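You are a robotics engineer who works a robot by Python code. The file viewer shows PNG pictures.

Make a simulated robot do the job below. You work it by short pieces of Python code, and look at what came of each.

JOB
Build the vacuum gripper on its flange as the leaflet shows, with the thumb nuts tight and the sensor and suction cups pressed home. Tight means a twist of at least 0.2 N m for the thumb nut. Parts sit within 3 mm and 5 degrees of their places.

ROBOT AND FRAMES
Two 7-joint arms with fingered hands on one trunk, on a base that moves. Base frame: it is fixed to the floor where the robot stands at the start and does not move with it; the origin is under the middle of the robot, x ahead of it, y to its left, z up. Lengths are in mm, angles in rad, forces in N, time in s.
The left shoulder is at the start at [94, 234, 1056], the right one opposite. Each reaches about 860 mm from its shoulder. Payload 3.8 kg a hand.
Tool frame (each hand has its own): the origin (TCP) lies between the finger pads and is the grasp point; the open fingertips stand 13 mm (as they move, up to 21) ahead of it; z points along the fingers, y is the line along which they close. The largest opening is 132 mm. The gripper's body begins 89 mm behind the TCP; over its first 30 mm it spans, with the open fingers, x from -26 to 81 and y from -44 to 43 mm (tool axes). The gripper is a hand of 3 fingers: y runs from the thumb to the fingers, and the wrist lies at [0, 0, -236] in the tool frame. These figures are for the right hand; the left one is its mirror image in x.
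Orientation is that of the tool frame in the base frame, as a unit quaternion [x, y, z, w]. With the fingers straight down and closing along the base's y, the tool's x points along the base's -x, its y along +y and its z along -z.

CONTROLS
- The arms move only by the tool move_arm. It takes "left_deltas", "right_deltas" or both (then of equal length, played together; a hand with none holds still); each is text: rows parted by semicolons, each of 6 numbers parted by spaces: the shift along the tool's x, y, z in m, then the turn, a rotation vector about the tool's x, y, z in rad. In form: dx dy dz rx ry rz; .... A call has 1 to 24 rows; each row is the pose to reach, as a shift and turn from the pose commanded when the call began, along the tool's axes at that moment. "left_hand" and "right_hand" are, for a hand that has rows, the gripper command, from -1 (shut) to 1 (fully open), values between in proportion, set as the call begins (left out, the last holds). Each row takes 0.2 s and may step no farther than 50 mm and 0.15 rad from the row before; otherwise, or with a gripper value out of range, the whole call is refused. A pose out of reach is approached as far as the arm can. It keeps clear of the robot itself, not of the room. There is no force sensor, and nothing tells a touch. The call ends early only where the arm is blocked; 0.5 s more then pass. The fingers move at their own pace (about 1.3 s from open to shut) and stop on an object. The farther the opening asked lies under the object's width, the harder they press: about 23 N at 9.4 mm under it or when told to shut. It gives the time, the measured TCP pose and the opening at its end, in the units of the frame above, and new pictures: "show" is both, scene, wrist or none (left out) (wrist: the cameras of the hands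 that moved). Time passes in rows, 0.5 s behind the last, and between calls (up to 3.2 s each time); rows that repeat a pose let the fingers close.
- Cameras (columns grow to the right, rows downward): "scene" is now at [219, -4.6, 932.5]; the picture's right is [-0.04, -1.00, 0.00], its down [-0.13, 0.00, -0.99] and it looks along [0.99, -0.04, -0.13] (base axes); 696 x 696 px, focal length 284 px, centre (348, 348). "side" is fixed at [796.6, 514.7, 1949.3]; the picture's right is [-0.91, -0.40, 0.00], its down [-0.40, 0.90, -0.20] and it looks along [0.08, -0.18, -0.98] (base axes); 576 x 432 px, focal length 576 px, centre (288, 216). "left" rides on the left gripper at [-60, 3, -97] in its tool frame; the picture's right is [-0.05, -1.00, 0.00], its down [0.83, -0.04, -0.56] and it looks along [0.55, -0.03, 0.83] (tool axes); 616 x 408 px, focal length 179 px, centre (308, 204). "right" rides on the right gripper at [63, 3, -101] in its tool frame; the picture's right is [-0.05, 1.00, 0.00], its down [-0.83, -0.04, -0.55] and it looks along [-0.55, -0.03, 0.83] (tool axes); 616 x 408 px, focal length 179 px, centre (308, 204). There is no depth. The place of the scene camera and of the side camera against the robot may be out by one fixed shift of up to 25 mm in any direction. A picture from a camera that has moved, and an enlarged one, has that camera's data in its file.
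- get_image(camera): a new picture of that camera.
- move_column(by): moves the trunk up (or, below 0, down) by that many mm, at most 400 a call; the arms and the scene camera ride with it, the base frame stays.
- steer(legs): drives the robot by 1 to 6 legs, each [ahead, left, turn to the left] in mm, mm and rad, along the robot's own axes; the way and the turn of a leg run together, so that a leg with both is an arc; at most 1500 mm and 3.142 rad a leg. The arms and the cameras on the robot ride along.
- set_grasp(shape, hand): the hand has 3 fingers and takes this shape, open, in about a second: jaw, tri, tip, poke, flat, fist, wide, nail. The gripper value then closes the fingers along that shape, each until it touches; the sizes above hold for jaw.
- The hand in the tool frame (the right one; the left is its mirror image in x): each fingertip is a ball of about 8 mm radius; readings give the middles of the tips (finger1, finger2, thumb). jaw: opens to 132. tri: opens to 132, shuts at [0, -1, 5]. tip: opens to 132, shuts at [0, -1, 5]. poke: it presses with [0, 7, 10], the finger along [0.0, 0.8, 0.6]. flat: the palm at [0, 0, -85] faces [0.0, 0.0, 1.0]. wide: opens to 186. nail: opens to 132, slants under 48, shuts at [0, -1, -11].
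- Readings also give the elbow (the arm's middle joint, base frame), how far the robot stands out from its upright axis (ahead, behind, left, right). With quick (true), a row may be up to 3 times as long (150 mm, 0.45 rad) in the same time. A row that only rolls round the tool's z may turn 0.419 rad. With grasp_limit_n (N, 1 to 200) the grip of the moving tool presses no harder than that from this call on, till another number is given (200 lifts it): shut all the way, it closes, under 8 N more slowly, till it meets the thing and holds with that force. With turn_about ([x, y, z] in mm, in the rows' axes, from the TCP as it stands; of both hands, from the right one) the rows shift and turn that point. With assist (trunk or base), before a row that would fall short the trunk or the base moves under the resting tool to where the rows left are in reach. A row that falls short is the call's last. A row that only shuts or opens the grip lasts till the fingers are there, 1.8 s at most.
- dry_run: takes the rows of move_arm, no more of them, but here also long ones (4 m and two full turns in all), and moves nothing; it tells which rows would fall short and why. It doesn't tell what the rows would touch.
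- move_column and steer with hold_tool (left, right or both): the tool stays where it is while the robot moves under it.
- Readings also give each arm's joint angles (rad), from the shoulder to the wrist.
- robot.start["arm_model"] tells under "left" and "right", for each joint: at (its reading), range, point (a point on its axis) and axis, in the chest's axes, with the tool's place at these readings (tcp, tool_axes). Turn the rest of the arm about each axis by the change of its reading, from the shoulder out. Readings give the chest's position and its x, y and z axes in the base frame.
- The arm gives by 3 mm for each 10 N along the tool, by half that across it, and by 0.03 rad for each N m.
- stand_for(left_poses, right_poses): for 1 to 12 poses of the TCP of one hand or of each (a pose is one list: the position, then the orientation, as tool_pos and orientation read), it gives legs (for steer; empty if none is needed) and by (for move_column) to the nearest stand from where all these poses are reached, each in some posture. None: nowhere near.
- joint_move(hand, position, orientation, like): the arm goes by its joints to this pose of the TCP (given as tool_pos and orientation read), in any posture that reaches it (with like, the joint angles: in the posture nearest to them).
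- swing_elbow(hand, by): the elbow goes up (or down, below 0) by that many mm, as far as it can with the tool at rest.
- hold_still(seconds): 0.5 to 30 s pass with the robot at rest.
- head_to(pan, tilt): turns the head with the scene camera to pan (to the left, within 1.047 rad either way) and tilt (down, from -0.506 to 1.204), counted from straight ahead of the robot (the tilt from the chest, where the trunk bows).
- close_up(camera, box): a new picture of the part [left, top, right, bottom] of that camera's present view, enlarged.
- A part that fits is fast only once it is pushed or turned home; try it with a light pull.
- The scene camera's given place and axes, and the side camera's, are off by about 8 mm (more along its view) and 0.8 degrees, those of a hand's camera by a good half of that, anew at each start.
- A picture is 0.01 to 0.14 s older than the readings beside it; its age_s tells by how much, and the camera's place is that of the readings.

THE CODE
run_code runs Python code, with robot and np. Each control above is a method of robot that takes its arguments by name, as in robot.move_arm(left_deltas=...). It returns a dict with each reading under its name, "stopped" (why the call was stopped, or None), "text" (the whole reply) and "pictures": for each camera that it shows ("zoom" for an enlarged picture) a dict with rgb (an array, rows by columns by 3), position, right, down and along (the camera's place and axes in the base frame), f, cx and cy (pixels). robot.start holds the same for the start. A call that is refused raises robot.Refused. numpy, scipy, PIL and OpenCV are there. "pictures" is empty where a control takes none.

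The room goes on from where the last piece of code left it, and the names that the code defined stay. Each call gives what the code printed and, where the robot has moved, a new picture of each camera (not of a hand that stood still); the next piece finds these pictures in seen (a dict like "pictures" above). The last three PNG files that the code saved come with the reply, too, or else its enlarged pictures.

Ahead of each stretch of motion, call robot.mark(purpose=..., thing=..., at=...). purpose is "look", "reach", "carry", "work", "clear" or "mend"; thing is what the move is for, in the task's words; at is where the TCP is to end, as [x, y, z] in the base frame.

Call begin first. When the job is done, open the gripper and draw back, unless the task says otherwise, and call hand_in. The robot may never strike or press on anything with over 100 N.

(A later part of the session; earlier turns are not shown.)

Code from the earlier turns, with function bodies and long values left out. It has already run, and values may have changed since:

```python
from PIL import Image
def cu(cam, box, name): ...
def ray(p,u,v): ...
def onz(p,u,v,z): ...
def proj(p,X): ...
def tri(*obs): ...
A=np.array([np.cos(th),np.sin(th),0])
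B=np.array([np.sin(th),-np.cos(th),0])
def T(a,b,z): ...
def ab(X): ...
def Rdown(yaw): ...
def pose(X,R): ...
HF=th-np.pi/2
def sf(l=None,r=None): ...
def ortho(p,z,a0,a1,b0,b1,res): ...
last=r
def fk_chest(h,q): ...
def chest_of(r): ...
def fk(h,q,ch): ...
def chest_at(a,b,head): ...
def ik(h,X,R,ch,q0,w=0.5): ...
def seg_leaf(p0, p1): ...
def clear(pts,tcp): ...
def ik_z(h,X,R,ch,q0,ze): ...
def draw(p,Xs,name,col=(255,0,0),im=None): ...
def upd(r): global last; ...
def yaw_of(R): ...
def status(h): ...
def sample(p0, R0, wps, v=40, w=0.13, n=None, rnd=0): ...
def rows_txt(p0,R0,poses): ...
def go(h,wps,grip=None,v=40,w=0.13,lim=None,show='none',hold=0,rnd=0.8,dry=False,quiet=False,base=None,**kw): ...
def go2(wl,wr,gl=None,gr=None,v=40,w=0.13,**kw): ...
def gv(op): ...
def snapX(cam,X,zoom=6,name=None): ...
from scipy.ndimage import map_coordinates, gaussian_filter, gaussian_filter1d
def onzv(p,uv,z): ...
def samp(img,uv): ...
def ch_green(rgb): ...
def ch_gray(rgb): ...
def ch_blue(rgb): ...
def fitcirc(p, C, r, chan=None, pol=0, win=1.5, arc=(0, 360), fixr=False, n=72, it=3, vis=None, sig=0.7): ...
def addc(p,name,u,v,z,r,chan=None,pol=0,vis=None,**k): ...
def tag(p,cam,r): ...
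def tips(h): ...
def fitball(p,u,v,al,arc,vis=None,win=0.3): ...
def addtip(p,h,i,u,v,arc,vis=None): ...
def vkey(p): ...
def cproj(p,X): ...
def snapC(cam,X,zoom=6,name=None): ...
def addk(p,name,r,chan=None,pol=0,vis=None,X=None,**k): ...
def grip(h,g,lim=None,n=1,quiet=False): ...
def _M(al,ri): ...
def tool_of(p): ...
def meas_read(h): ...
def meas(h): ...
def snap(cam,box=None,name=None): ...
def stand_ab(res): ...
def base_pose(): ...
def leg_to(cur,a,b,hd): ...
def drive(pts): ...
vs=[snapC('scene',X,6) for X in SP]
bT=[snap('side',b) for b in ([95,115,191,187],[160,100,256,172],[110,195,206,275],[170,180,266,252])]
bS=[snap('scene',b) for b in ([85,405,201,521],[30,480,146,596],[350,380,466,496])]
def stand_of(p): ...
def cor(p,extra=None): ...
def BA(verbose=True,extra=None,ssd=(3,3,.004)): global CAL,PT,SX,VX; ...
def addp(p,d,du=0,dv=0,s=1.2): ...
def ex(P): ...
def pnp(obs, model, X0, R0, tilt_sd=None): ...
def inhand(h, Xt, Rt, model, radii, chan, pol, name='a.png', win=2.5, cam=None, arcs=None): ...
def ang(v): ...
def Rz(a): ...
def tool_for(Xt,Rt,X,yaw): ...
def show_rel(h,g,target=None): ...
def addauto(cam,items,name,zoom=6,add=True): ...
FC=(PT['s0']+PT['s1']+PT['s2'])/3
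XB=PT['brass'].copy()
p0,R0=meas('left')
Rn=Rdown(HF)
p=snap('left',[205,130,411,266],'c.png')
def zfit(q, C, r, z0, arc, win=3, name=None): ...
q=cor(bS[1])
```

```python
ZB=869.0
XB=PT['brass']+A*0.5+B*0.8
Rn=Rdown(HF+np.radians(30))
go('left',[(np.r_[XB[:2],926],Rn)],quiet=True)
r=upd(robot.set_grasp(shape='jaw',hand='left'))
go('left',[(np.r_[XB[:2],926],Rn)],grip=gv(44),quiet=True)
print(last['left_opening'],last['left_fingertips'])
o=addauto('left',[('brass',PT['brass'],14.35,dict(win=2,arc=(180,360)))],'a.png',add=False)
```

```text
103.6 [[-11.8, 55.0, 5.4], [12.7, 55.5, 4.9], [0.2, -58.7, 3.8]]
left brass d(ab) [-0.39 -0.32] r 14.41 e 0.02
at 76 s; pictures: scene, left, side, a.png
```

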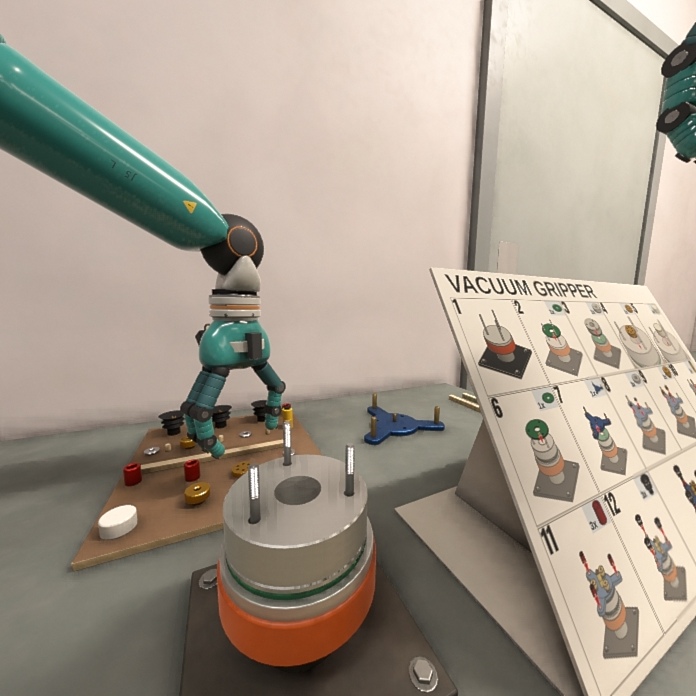

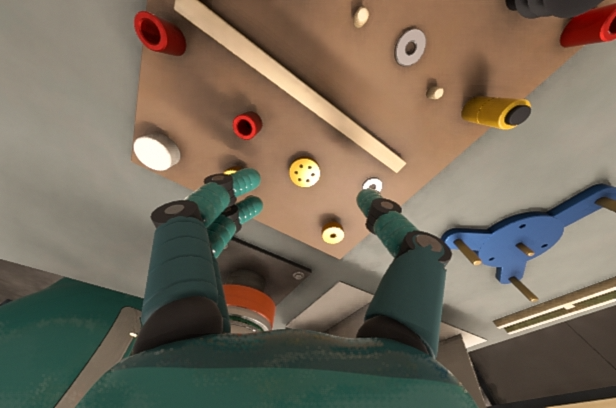

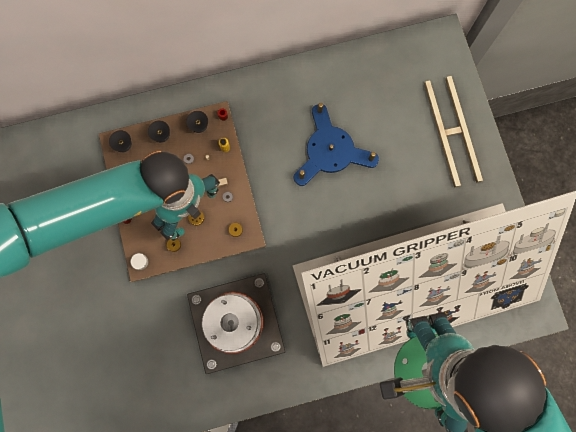

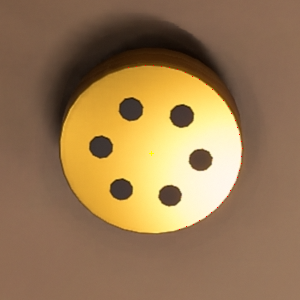

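```python
XB=PT['brass'].copy()
Xg=XB+Rn.apply([0,-1.0,0])
go('left',[(np.r_[Xg[:2],892],Rn)],v=10)
print(last['left_fingertips'])
o=addauto('left',[('brass',PT['brass'],14.35,dict(win=2,arc=(180,360)))],'a.png',add=False)
p=snapC('scene',XB+[0,0,15],6,'b.png')
p2=snap('left',[256,160,359,228],'c.png')
```

```text
left pos [1047.08  405.17  889.37] ab [624.33 368.62 889.37] yaw -21.39 tilt [-0.19 -0.36] open 42.8 elbow [ 872.  271. 1267.] q [ 1.8   1.03 -2.01  1.43 -1.17  1.03  0.25] t 78.1 stopped None
  err [-1.23 -0.29 -2.63] [-0.36  0.19  0.11]
[[-12.1, 30.1, 4.8], [12.5, 28.5, 4.5], [0.4, -31.1, 3.4]]
left brass d(ab) [0.35 1.  ] r 14.15 e 0.03
at 78 s; pictures: scene, left, side, a.png, b.png, c.png
```

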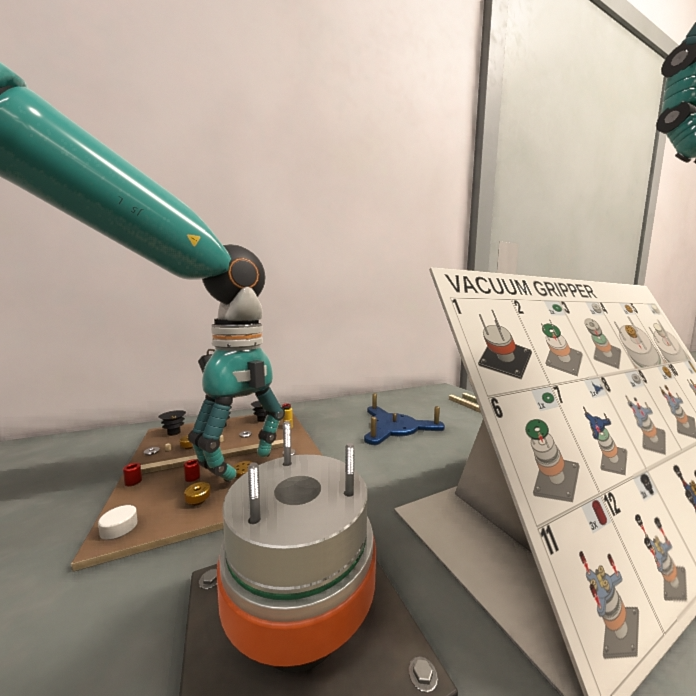

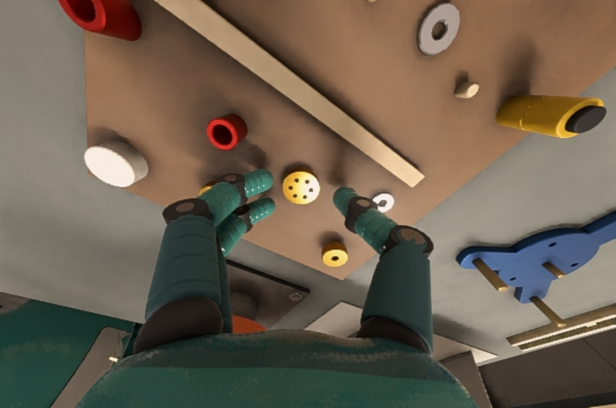

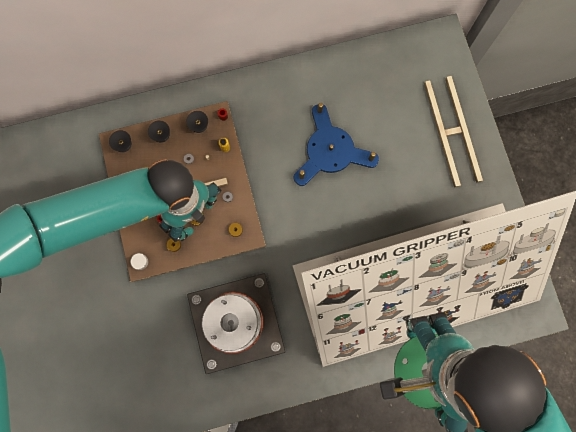

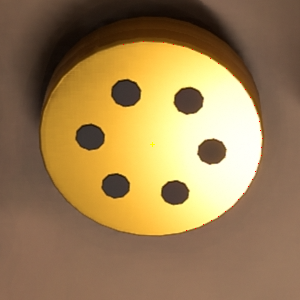

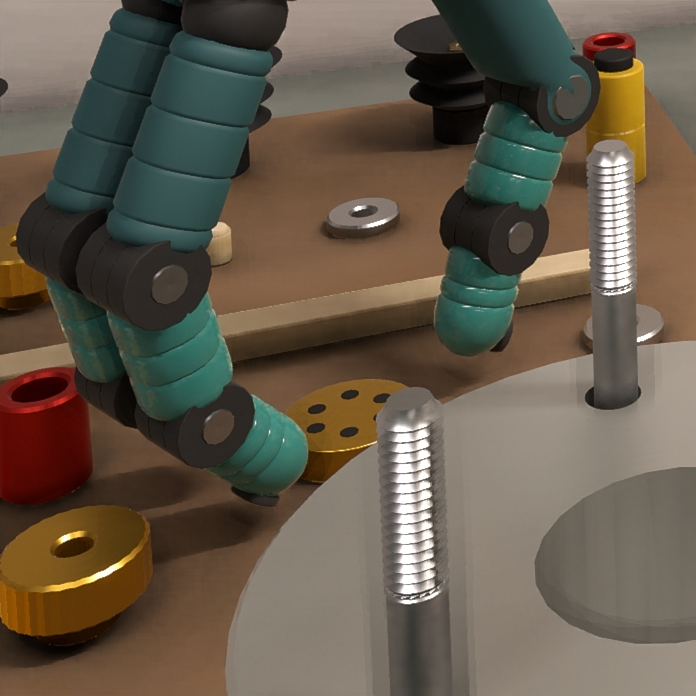

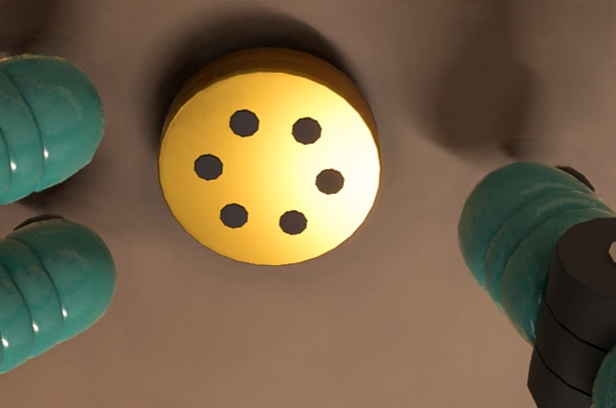

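```python
def rel_circle(h,X,r,name='a.png',zoom=6,**kw):
    # centre of a level circle of known radius, in the frame of the present pose reading
    p=snapC(h,X,zoom);q=cor(p);v=p['rgb'].copy();X=np.array(X,float);kw.setdefault('win',2)
    for it in range(2):
        C,rr,e=fitcirc(q,X,r,vis=v if it else None,**kw)
        X=q['position']+(C-q['position'])*r/rr;kw['win']=0.8
    Image.fromarray(v).save(name)
    t,R=tool_of(p);print('rel: tool',R.inv().apply(X-t),'ab',ab(X),'e %.2f'%e);return X
Xr=rel_circle('left',PT['brass'],14.38,arc=(180,360))
t,R=meas('left')
go('left',[(np.r_[Xr[:2],Xr[2]-8+13.9],Rn)],v=5,rnd=0)
Xr=rel_circle('left',PT['brass'],14.38,arc=(180,360))
p=snapC('scene',XB+[0,0,15],6,'b.png')
```

```text
rel: tool [-0.99  1.65 14.31] ab [626.16 368.69 875.05] e 0.03
left pos [1047.94  406.19  884.23] ab [625.64 368.36 884.23] yaw -21.46 tilt [0.12 0.15] open 42.8 elbow [ 870.  272. 1264.] q [ 1.79  1.02 -2.02  1.42 -1.17  1.03  0.25] t 78.9 stopped None
  err [-0.61 -0.06  3.28] [ 0.15 -0.12  0.04]
rel: tool [-0.09 -0.77  7.67] ab [625.04 368.81 876.55] e 0.02
at 79 s; pictures: scene, left, side, a.png, b.png
```

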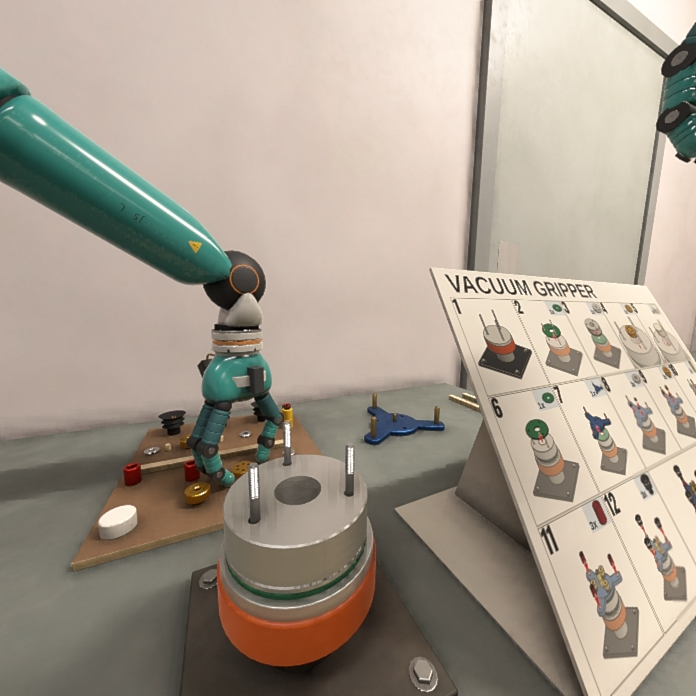

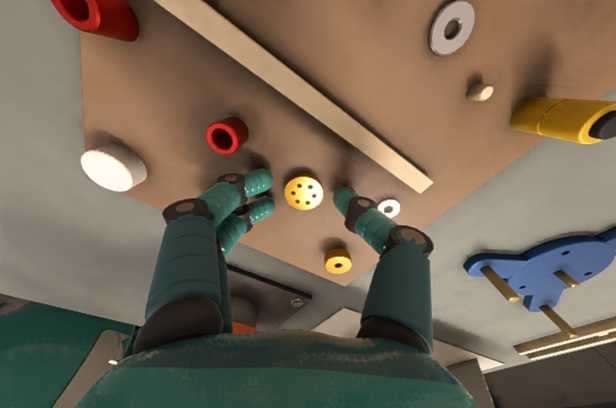

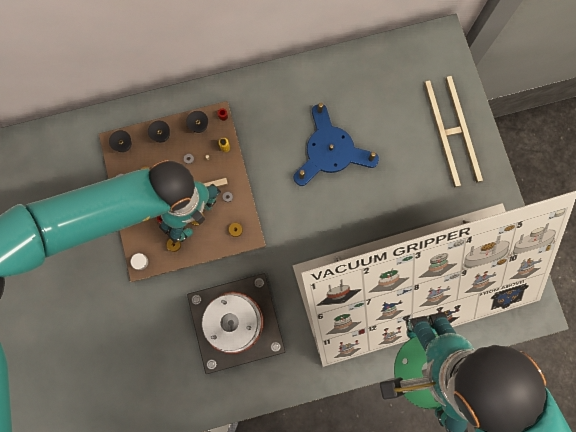

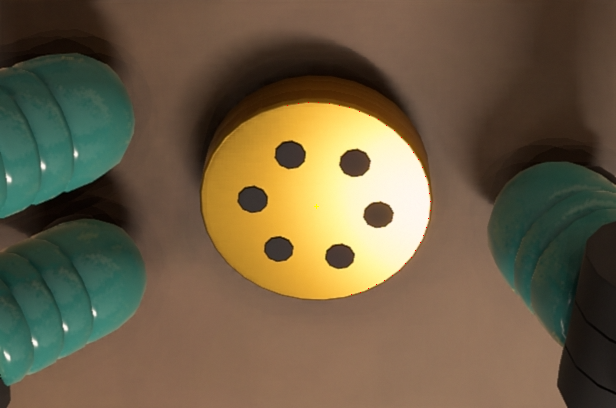

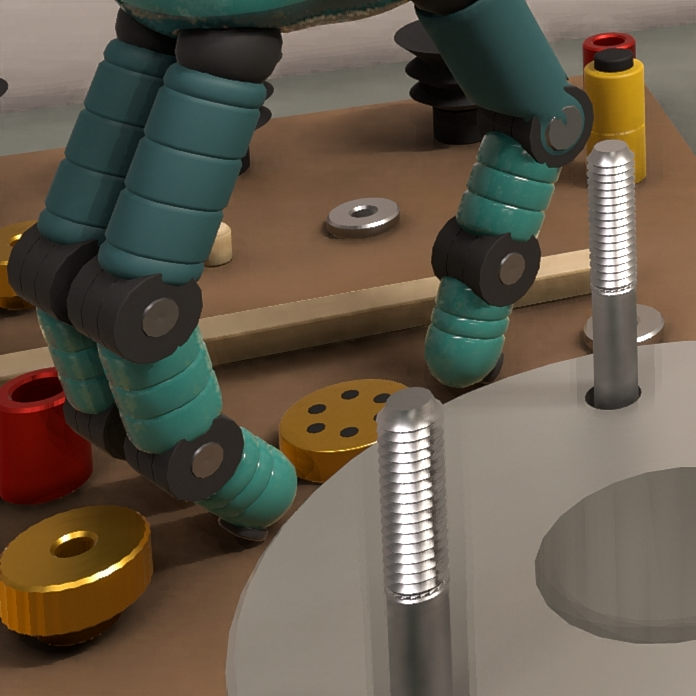

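```python
ps=cor(p);pl=cor(snap('left',[235,160,395,240]))
def ballray(q,X,rad,arc,vis,uv=None):
    u,v=proj(q,X) if uv is None else uv;al=np.arcsin(rad/np.linalg.norm(X-q['position']));return fitball(q,u,v,al,arc,vis,win=0.2)
tp_=tips('left');vs_=ps['rgb'].copy();vl_=pl['rgb'].copy()
cs=ballray(ps,tp_[2],8.8,(60,200),vs_,(463,351));cl=ballray(pl,tp_[2],8.8,(130,280),vl_)
print('thumb',ab(tri((ps,*cs),(pl,*cl))[0]),tri((ps,*cs),(pl,*cl))[1],'reading',ab(tp_[2]))
cs=ballray(ps,tp_[1],7.9,(-70,70),vs_,(262,494));cl=ballray(pl,tp_[1],7.9,(-80,70),vl_)
print('finger2',ab(tri((ps,*cs),(pl,*cl))[0]),tri((ps,*cs),(pl,*cl))[1],'reading',ab(tp_[1]))
for k,uv in [('brass h',(349,433)),('n2',(73,545)),('w2',(364,212))]: print(k,uv,proj(ps,PT[k.split()[0]]))
Image.fromarray(vs_).save('a.png');Image.fromarray(vl_).save('b.png')
```

```text
thumb [599.11 384.05 879.33] [0.5, 0.5] reading [598.53 383.58 880.73]
finger2 [645.31 343.05 877.49] [0.3, 0.3] reading [644.07 343.26 879.81]
brass h (349, 433) [349.2  413.26]
n2 (73, 545) [ 74.81 544.49]
w2 (364, 212) [363.31 211.34]
at 79 s; pictures: a.png, b.png
```

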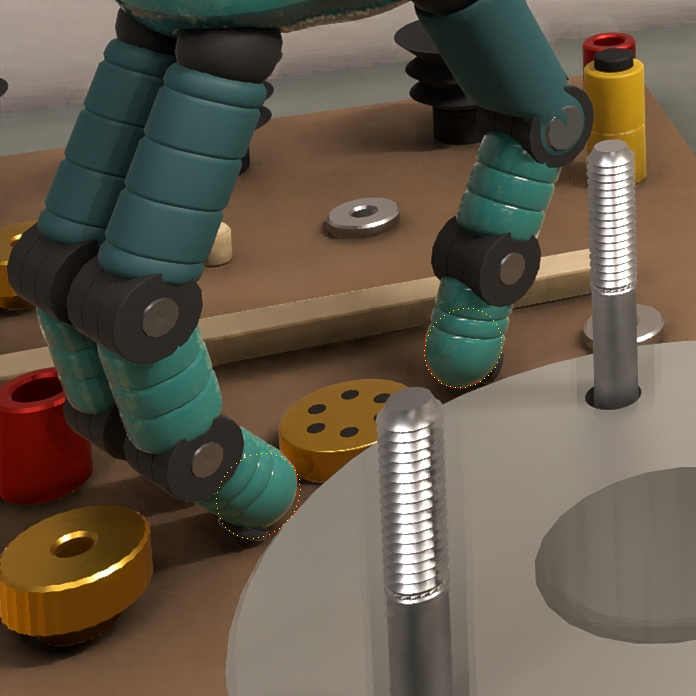

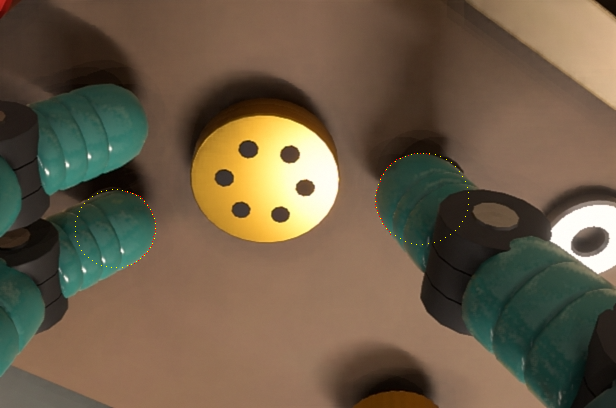

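```python
grip('left',-1,5)
Xr=rel_circle('left',PT['brass'],14.38,arc=(200,340))
t,R=meas('left')
robot.mark(purpose="carry",thing="brass disc",at=[FC[0],FC[1],984])
go('left',[(t+[0,0,24],R)],v=8,rnd=0)
print(last['left_fingertips'])
p=snapC('scene',t+[0,0,20],6,'b.png');p2=snap('left',[256,160,359,228],'c.png')
```

```text
left pos [1047.7   406.06  884.54] ab [625.37 368.32 884.54] yaw -21.46 tilt [0.1  0.13] open 20.0 elbow [ 870.  272. 1264.] q [ 1.79  1.02 -2.02  1.42 -1.17  1.03  0.25] t 80.4 stopped None
  tips [[-11.5, 18.8, 5.6], [12.4, 17.9, 5.3], [0.1, -19.8, 4.2]]
rel: tool [-0.67  0.86  7.47] ab [626.47 368.47 877.07] e 0.02
left pos [1049.44  405.98  907.37] ab [626.69 369.45 907.37] yaw -21.51 tilt [0.11 0.23] open 1.8 elbow [ 871.  272. 1278.] q [ 1.84  1.04 -2.03  1.43 -1.14  1.06  0.24] t 81.7 stopped None
  err [ 1.74 -0.07 -1.17] [ 0.11 -0.01 -0.05]
[[-12.0, 9.5, 5.4], [11.7, 8.5, 4.8], [-0.7, -9.4, 3.5]]
at 82 s; pictures: scene, left, side, a.png, b.png, c.png
```

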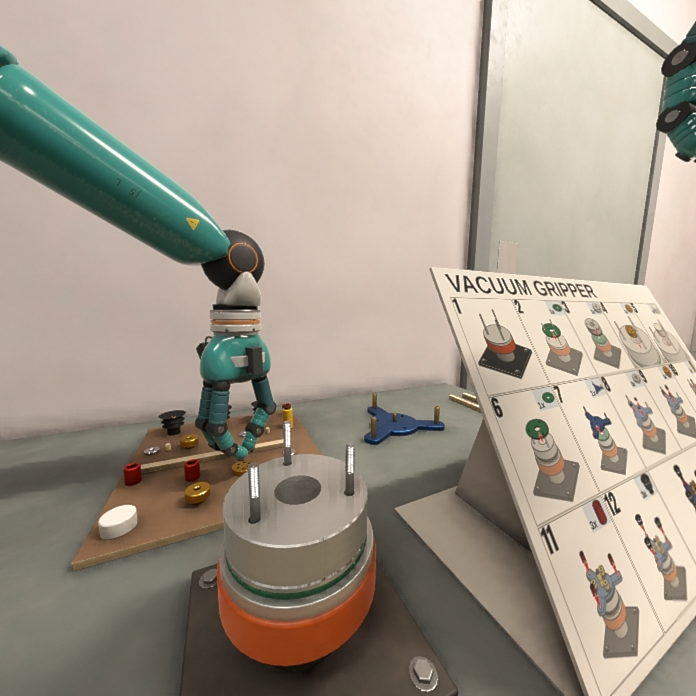

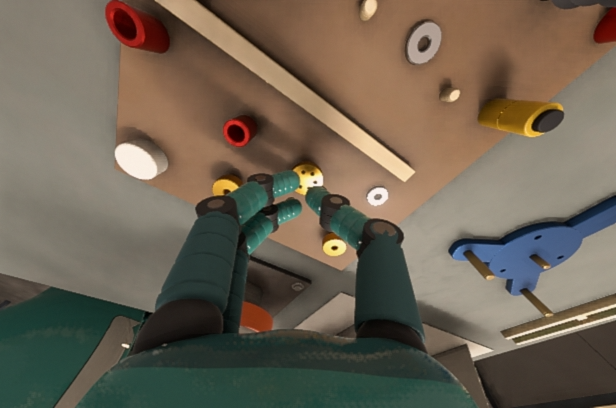

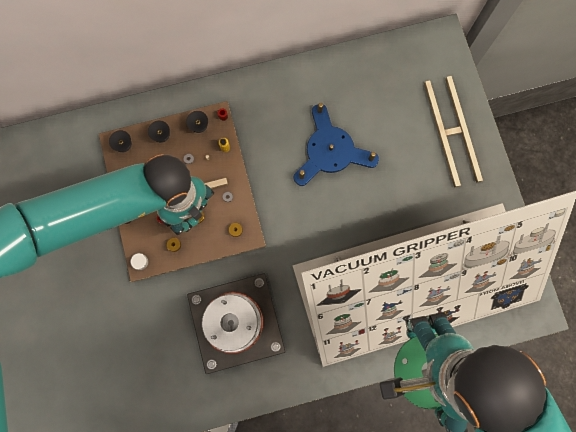

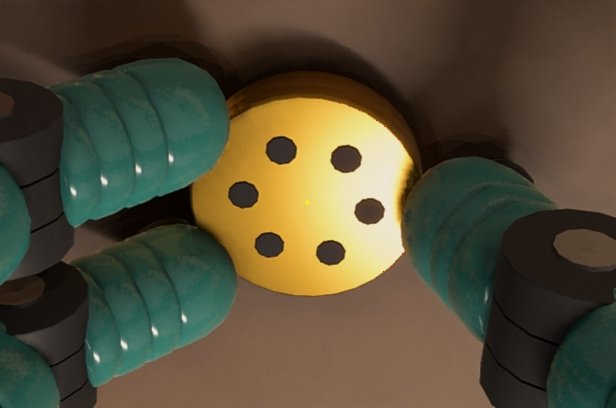

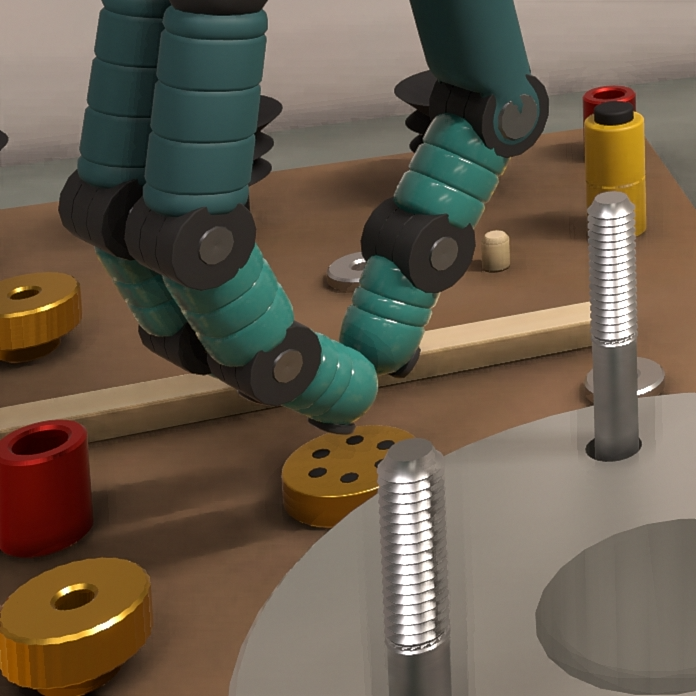

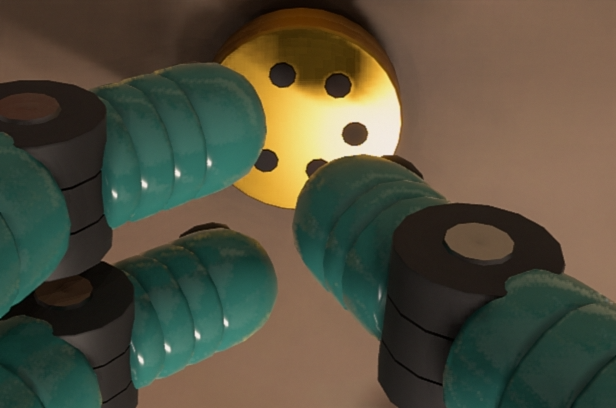

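```python
robot.mark(purpose="mend",thing="brass disc",at=[XB[0],XB[1],881])
grip('left',gv(40),10,quiet=True)
Xr=rel_circle('left',PT['brass'],14.38,arc=(180,360))
t,R=meas('left')
go('left',[(t+[0,0,-27.2],R)],v=8,rnd=0)
print(last['left_fingertips'])
Xr=rel_circle('left',PT['brass'],14.38,arc=(180,360))
p=snapC('scene',XB+[0,0,15],6,'b.png')
```

```text
rel: tool [-0.39 -2.19 30.92] ab [625.03 370.83 876.23] e 0.02
left pos [1050.13  406.44  883.77] ab [627.51 369.53 883.77] yaw -21.44 tilt [0.3  0.19] open 40.2 elbow [ 867.  271. 1268.] q [ 1.8   1.02 -2.03  1.41 -1.16  1.02  0.24] t 84.1 stopped None
  err [0.76 0.52 3.81] [-0.06 -0.17  0.08]
[[-12.3, 27.1, 4.3], [12.1, 27.1, 4.9], [0.1, -29.3, 4.5]]
rel: tool [-0.29 -2.89  6.91] ab [625.19 371.22 876.85] e 0.02
at 84 s; pictures: scene, left, side, a.png, b.png
```

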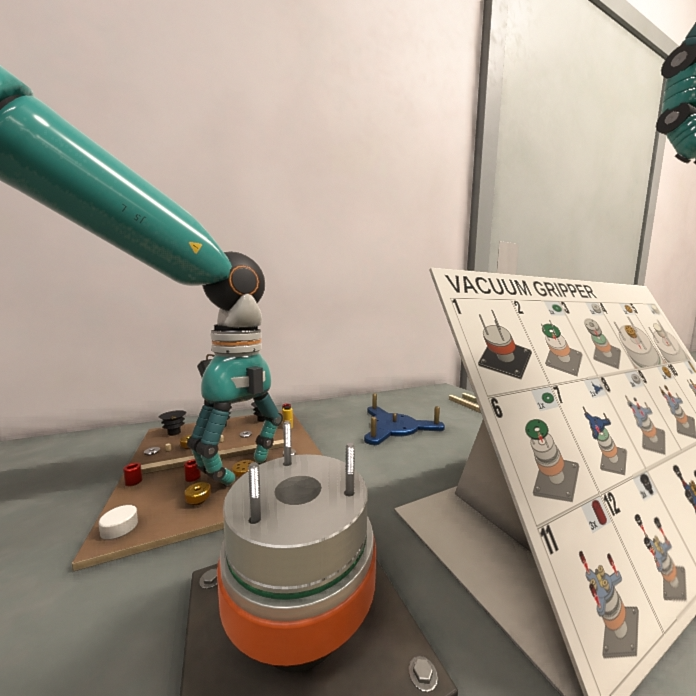

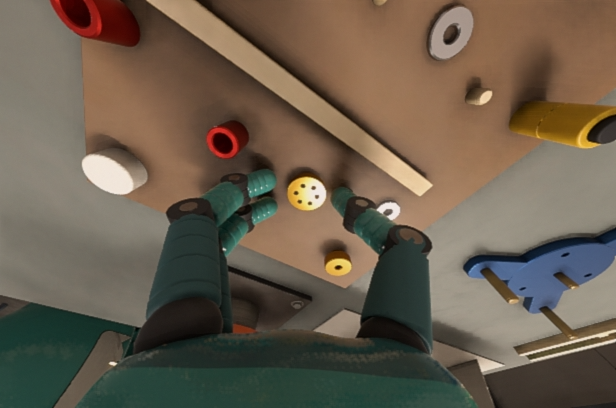

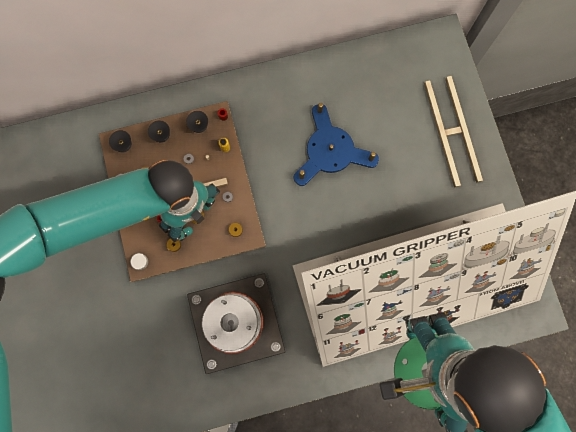

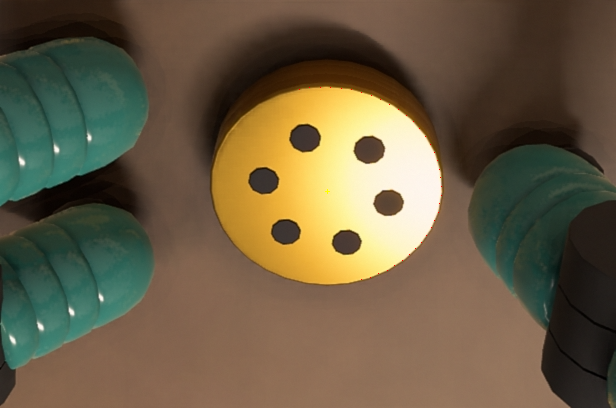

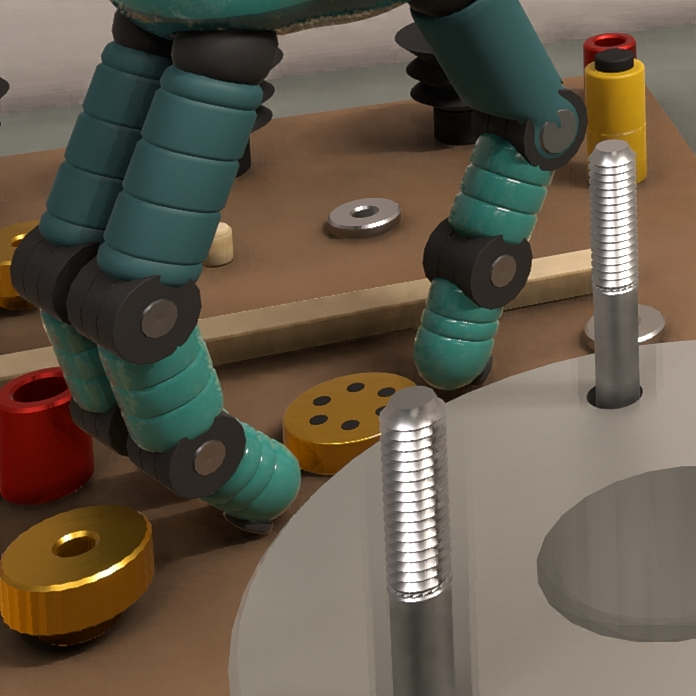

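```python
def rel(h,rows,grip=None,lim=None,quiet=False,**kw):
    k={h+'_deltas':';'.join(' '.join('%.5f'%x for x in np.r_[np.array(r[:3])/1000.,np.radians(r[3:6]) if len(r)>3 else [0,0,0]]) for r in rows)};k.update(kw)
    if grip is not None:k[h+'_hand']=float(grip)
    if lim is not None:k['grasp_limit_n']=lim
    r=upd(robot.move_arm(**k))
    if not quiet: status(h);print('  tips',last[h+'_fingertips'])
    return r
rel('left',[[0,-1,-2.2,-1.5,0,0],[0,-2.3,-1.6,-3,0,0]])
Xr=rel_circle('left',PT['brass'],14.38,arc=(180,360))
grip('left',-1,5)
Xr=rel_circle('left',PT['brass'],14.38,arc=(200,340))
p=snapC('scene',XB+[0,0,15],6,'b.png')
```

```text
left pos [1048.19  403.05  882.96] ab [623.88 370.97 882.96] yaw -21.26 tilt [1.2  2.48] open 39.2 elbow [ 855.  269. 1260.] q [ 1.79  0.98 -2.02  1.35 -1.12  1.08  0.21] t 85.0 stopped None
  tips [[-12.8, 28.0, 4.6], [12.4, 27.9, 5.1], [0.2, -26.6, 5.5]]
rel: tool [-0.79  0.52  7.88] ab [625.07 371.22 875.12] e 0.02
left pos [1047.58  401.42  883.35] ab [622.39 371.87 883.35] yaw -21.38 tilt [1.05 2.33] open 21.4 elbow [ 854.  271. 1263.] q [ 1.79  0.98 -2.02  1.35 -1.12  1.08  0.21] t 86.5 stopped None
  tips [[-12.2, 18.2, 4.5], [11.7, 17.6, 4.6], [-0.3, -20.0, 4.0]]
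rel: tool [ 8.55  4.96 20.62] ab [623.21 361.57 862.95] e 0.17
at 86 s; pictures: scene, left, side, a.png, b.png
```

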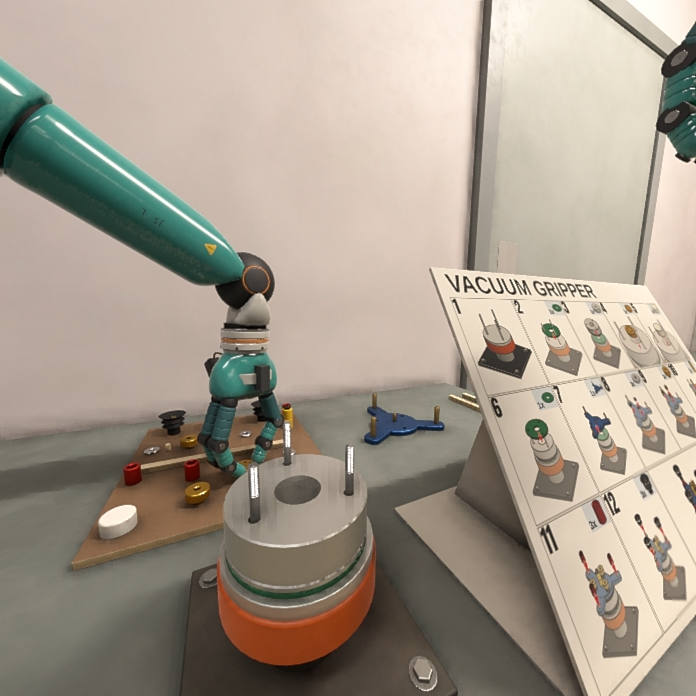

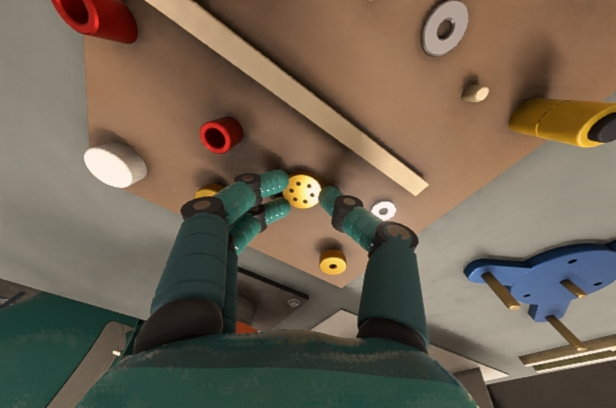

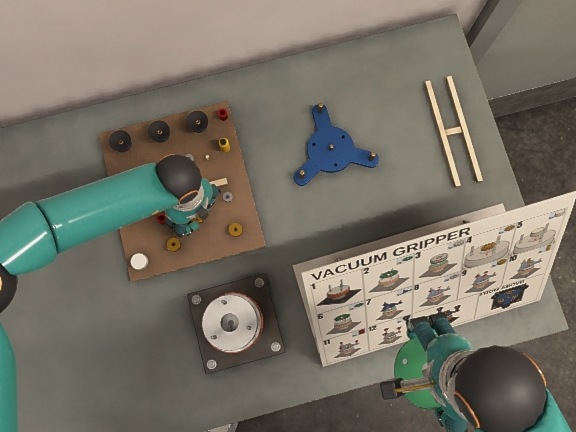

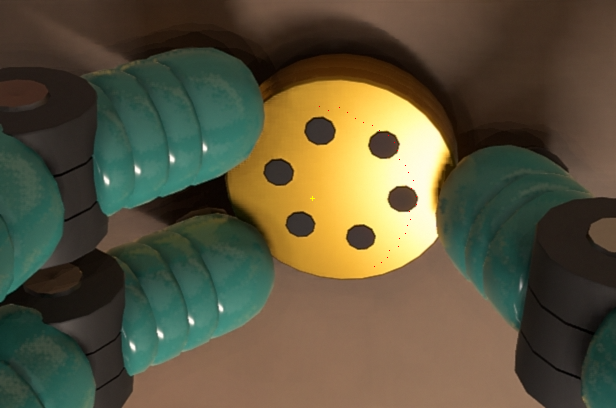

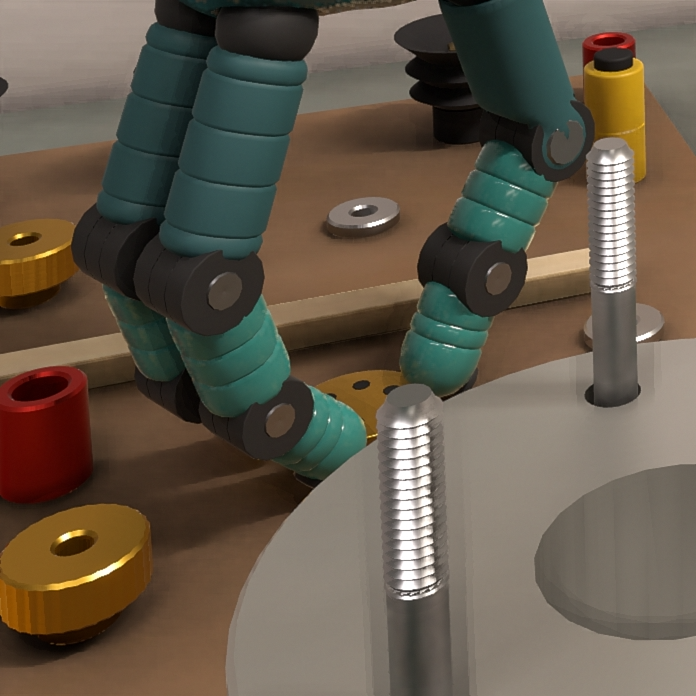

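```python
t,R=meas('left')
go('left',[(t+[0,0,14],R)],v=5,rnd=0)
print(last['left_fingertips'])
p=snapC('scene',t+[0,0,20],6,'b.png');p2=snap('left',[256,160,359,228],'c.png')
```

```text
left pos [1047.42  403.97  895.66] ab [623.85 369.78 895.66] yaw -21.37 tilt [1.25 2.61] open 20.1 elbow [ 858.  265. 1266.] q [ 1.81  0.99 -2.02  1.36 -1.12  1.1   0.22] t 87.6 stopped None
  err [-0.16  2.55 -1.68] [ 0.27 -0.2   0.01]
[[-12.2, 18.2, 4.5], [11.8, 18.0, 3.5], [0.1, -16.9, 3.1]]
at 88 s; pictures: scene, left, side, b.png, c.png
```

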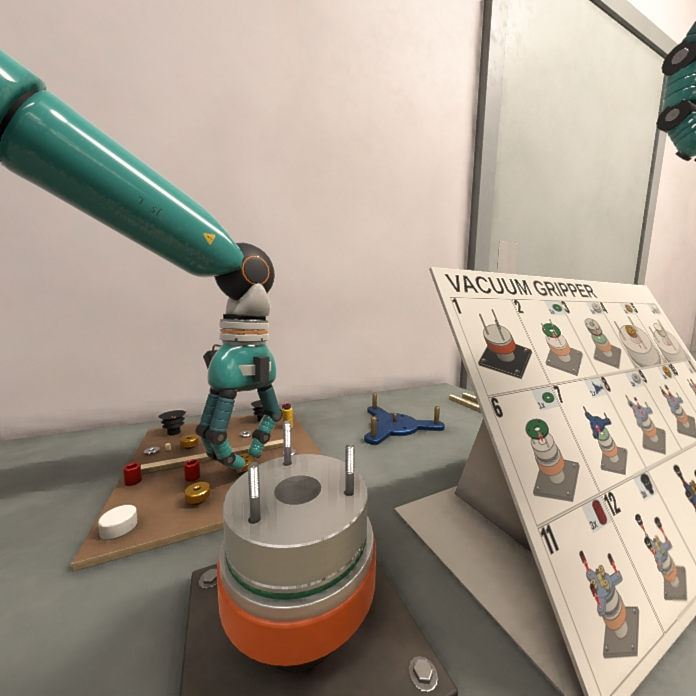

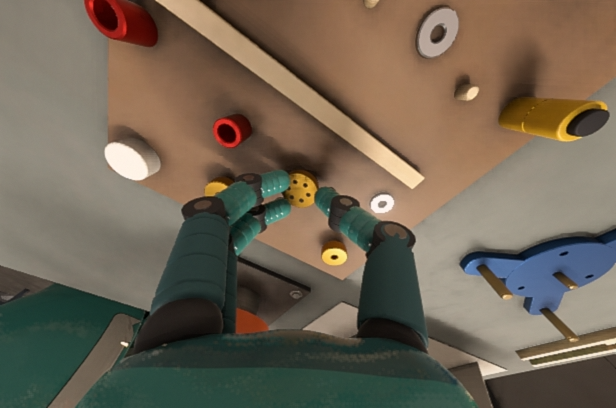

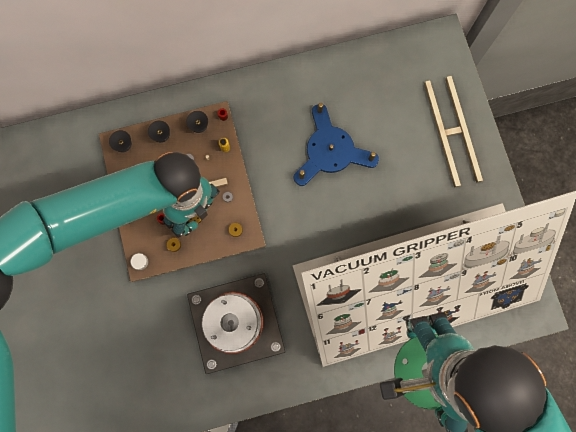

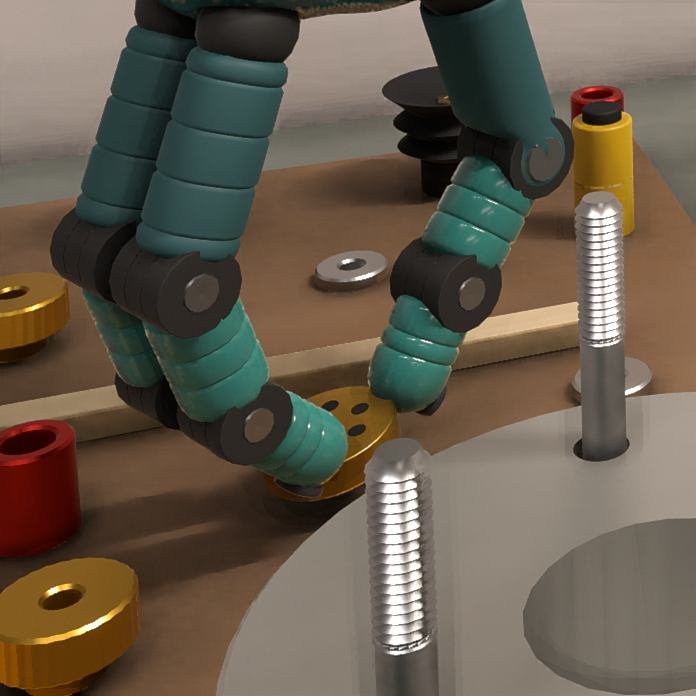

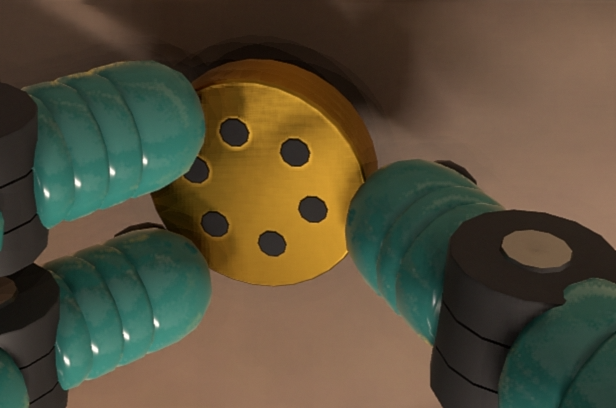

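```python
t,R=meas('left')
go('left',[(t+[0,0,-6],R)],v=3,rnd=0,quiet=True)
grip('left',gv(44),10,quiet=True)
p=snapC('scene',t+[0,0,0],6,'b.png');p2=snap('left',[256,160,359,228],'c.png')
```

```text
at 90 s; pictures: scene, left, side, b.png, c.png
```

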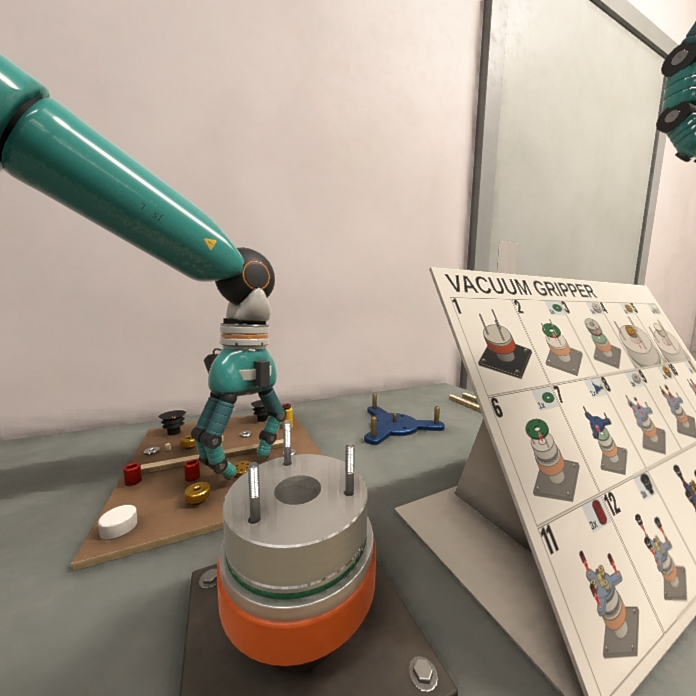

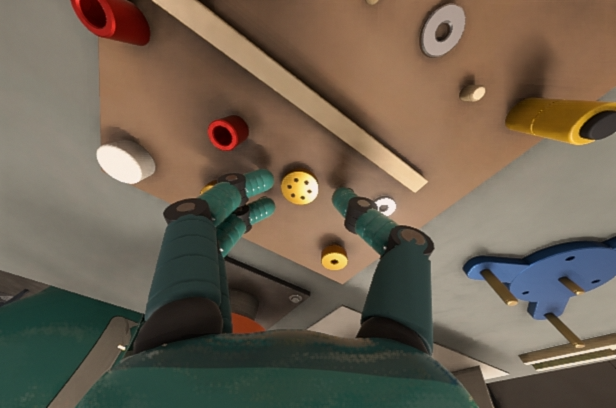

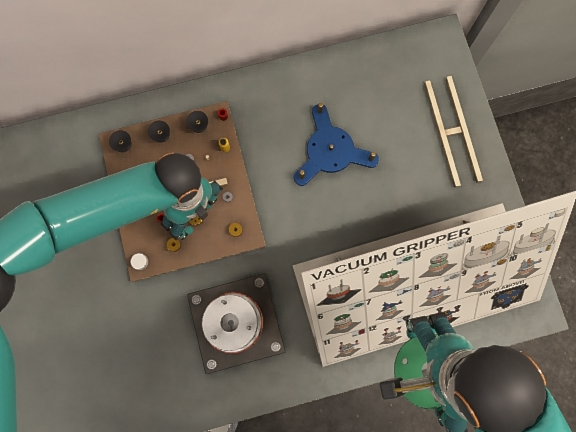

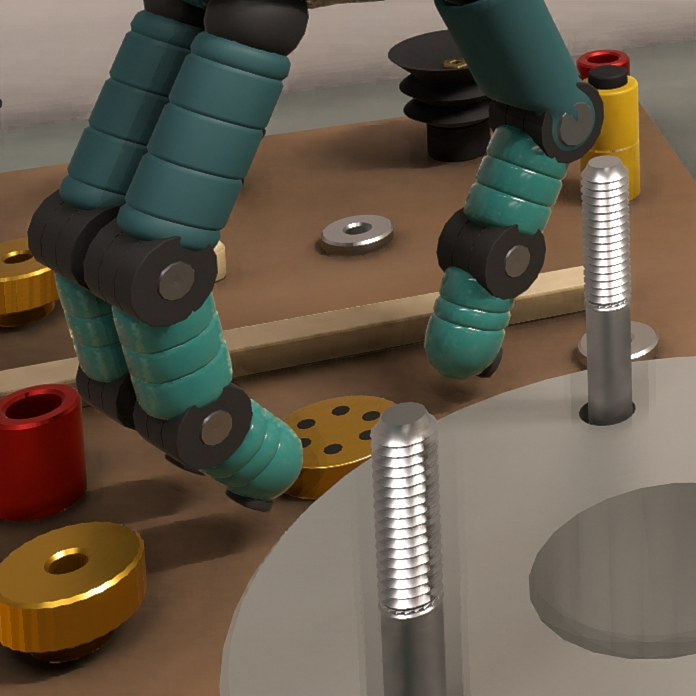

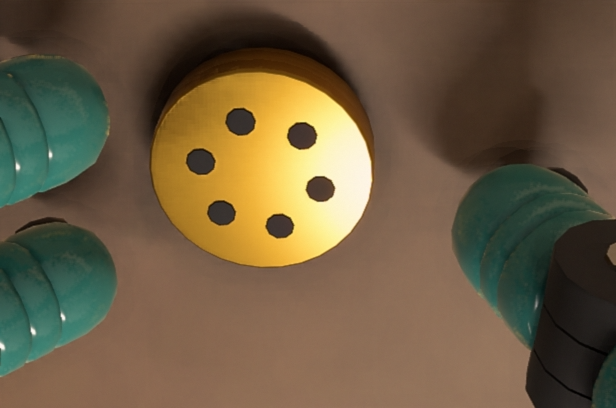

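```python
Xr=rel_circle('left',T(626,370,877),14.38,arc=(180,360),win=2.5)
XB=Xr.copy();XB[2]=877
t,R=meas('left');Rn=Rdown(HF+np.radians(90))
go('left',[(np.r_[t[:2],905],R),(np.r_[XB[:2],915],Rn)],w=0.14,quiet=True)
r=upd(robot.set_grasp(shape='nail',hand='left'))
grip('left',gv(40),25,quiet=True)
go('left',[(np.r_[XB[:2],882],Rn)],v=10)
print(last['left_fingertips'])
Xr=rel_circle('left',XB,14.38,arc=(100,280),win=2.5)
p=snapC('scene',XB+[0,0,15],6,'b.png');p2=snap('left',[236,160,390,262],'c.png')
```

```text
rel: tool [-1.11  2.72 13.72] ab [627.11 368.31 875.41] e 0.02
left pos [1047.21  406.75  883.68] ab [625.42 367.47 883.68] yaw 38.39 tilt [-0.14 -0.1 ] open 40.3 elbow [ 856.  268. 1282.] q [ 1.87  0.99 -2.16  1.43 -1.07  0.95  1.25] t 96.6 stopped None
  err [-1.85 -0.39  1.68] [-0.1   0.14 -0.11]
[[-11.9, 28.0, -10.7], [11.3, 28.1, -10.9], [-0.2, -28.7, -12.4]]
rel: tool [-0.91 -0.75  6.78] ab [626.31 368.22 876.9 ] e 0.02
at 97 s; pictures: scene, left, side, a.png, b.png, c.png
```

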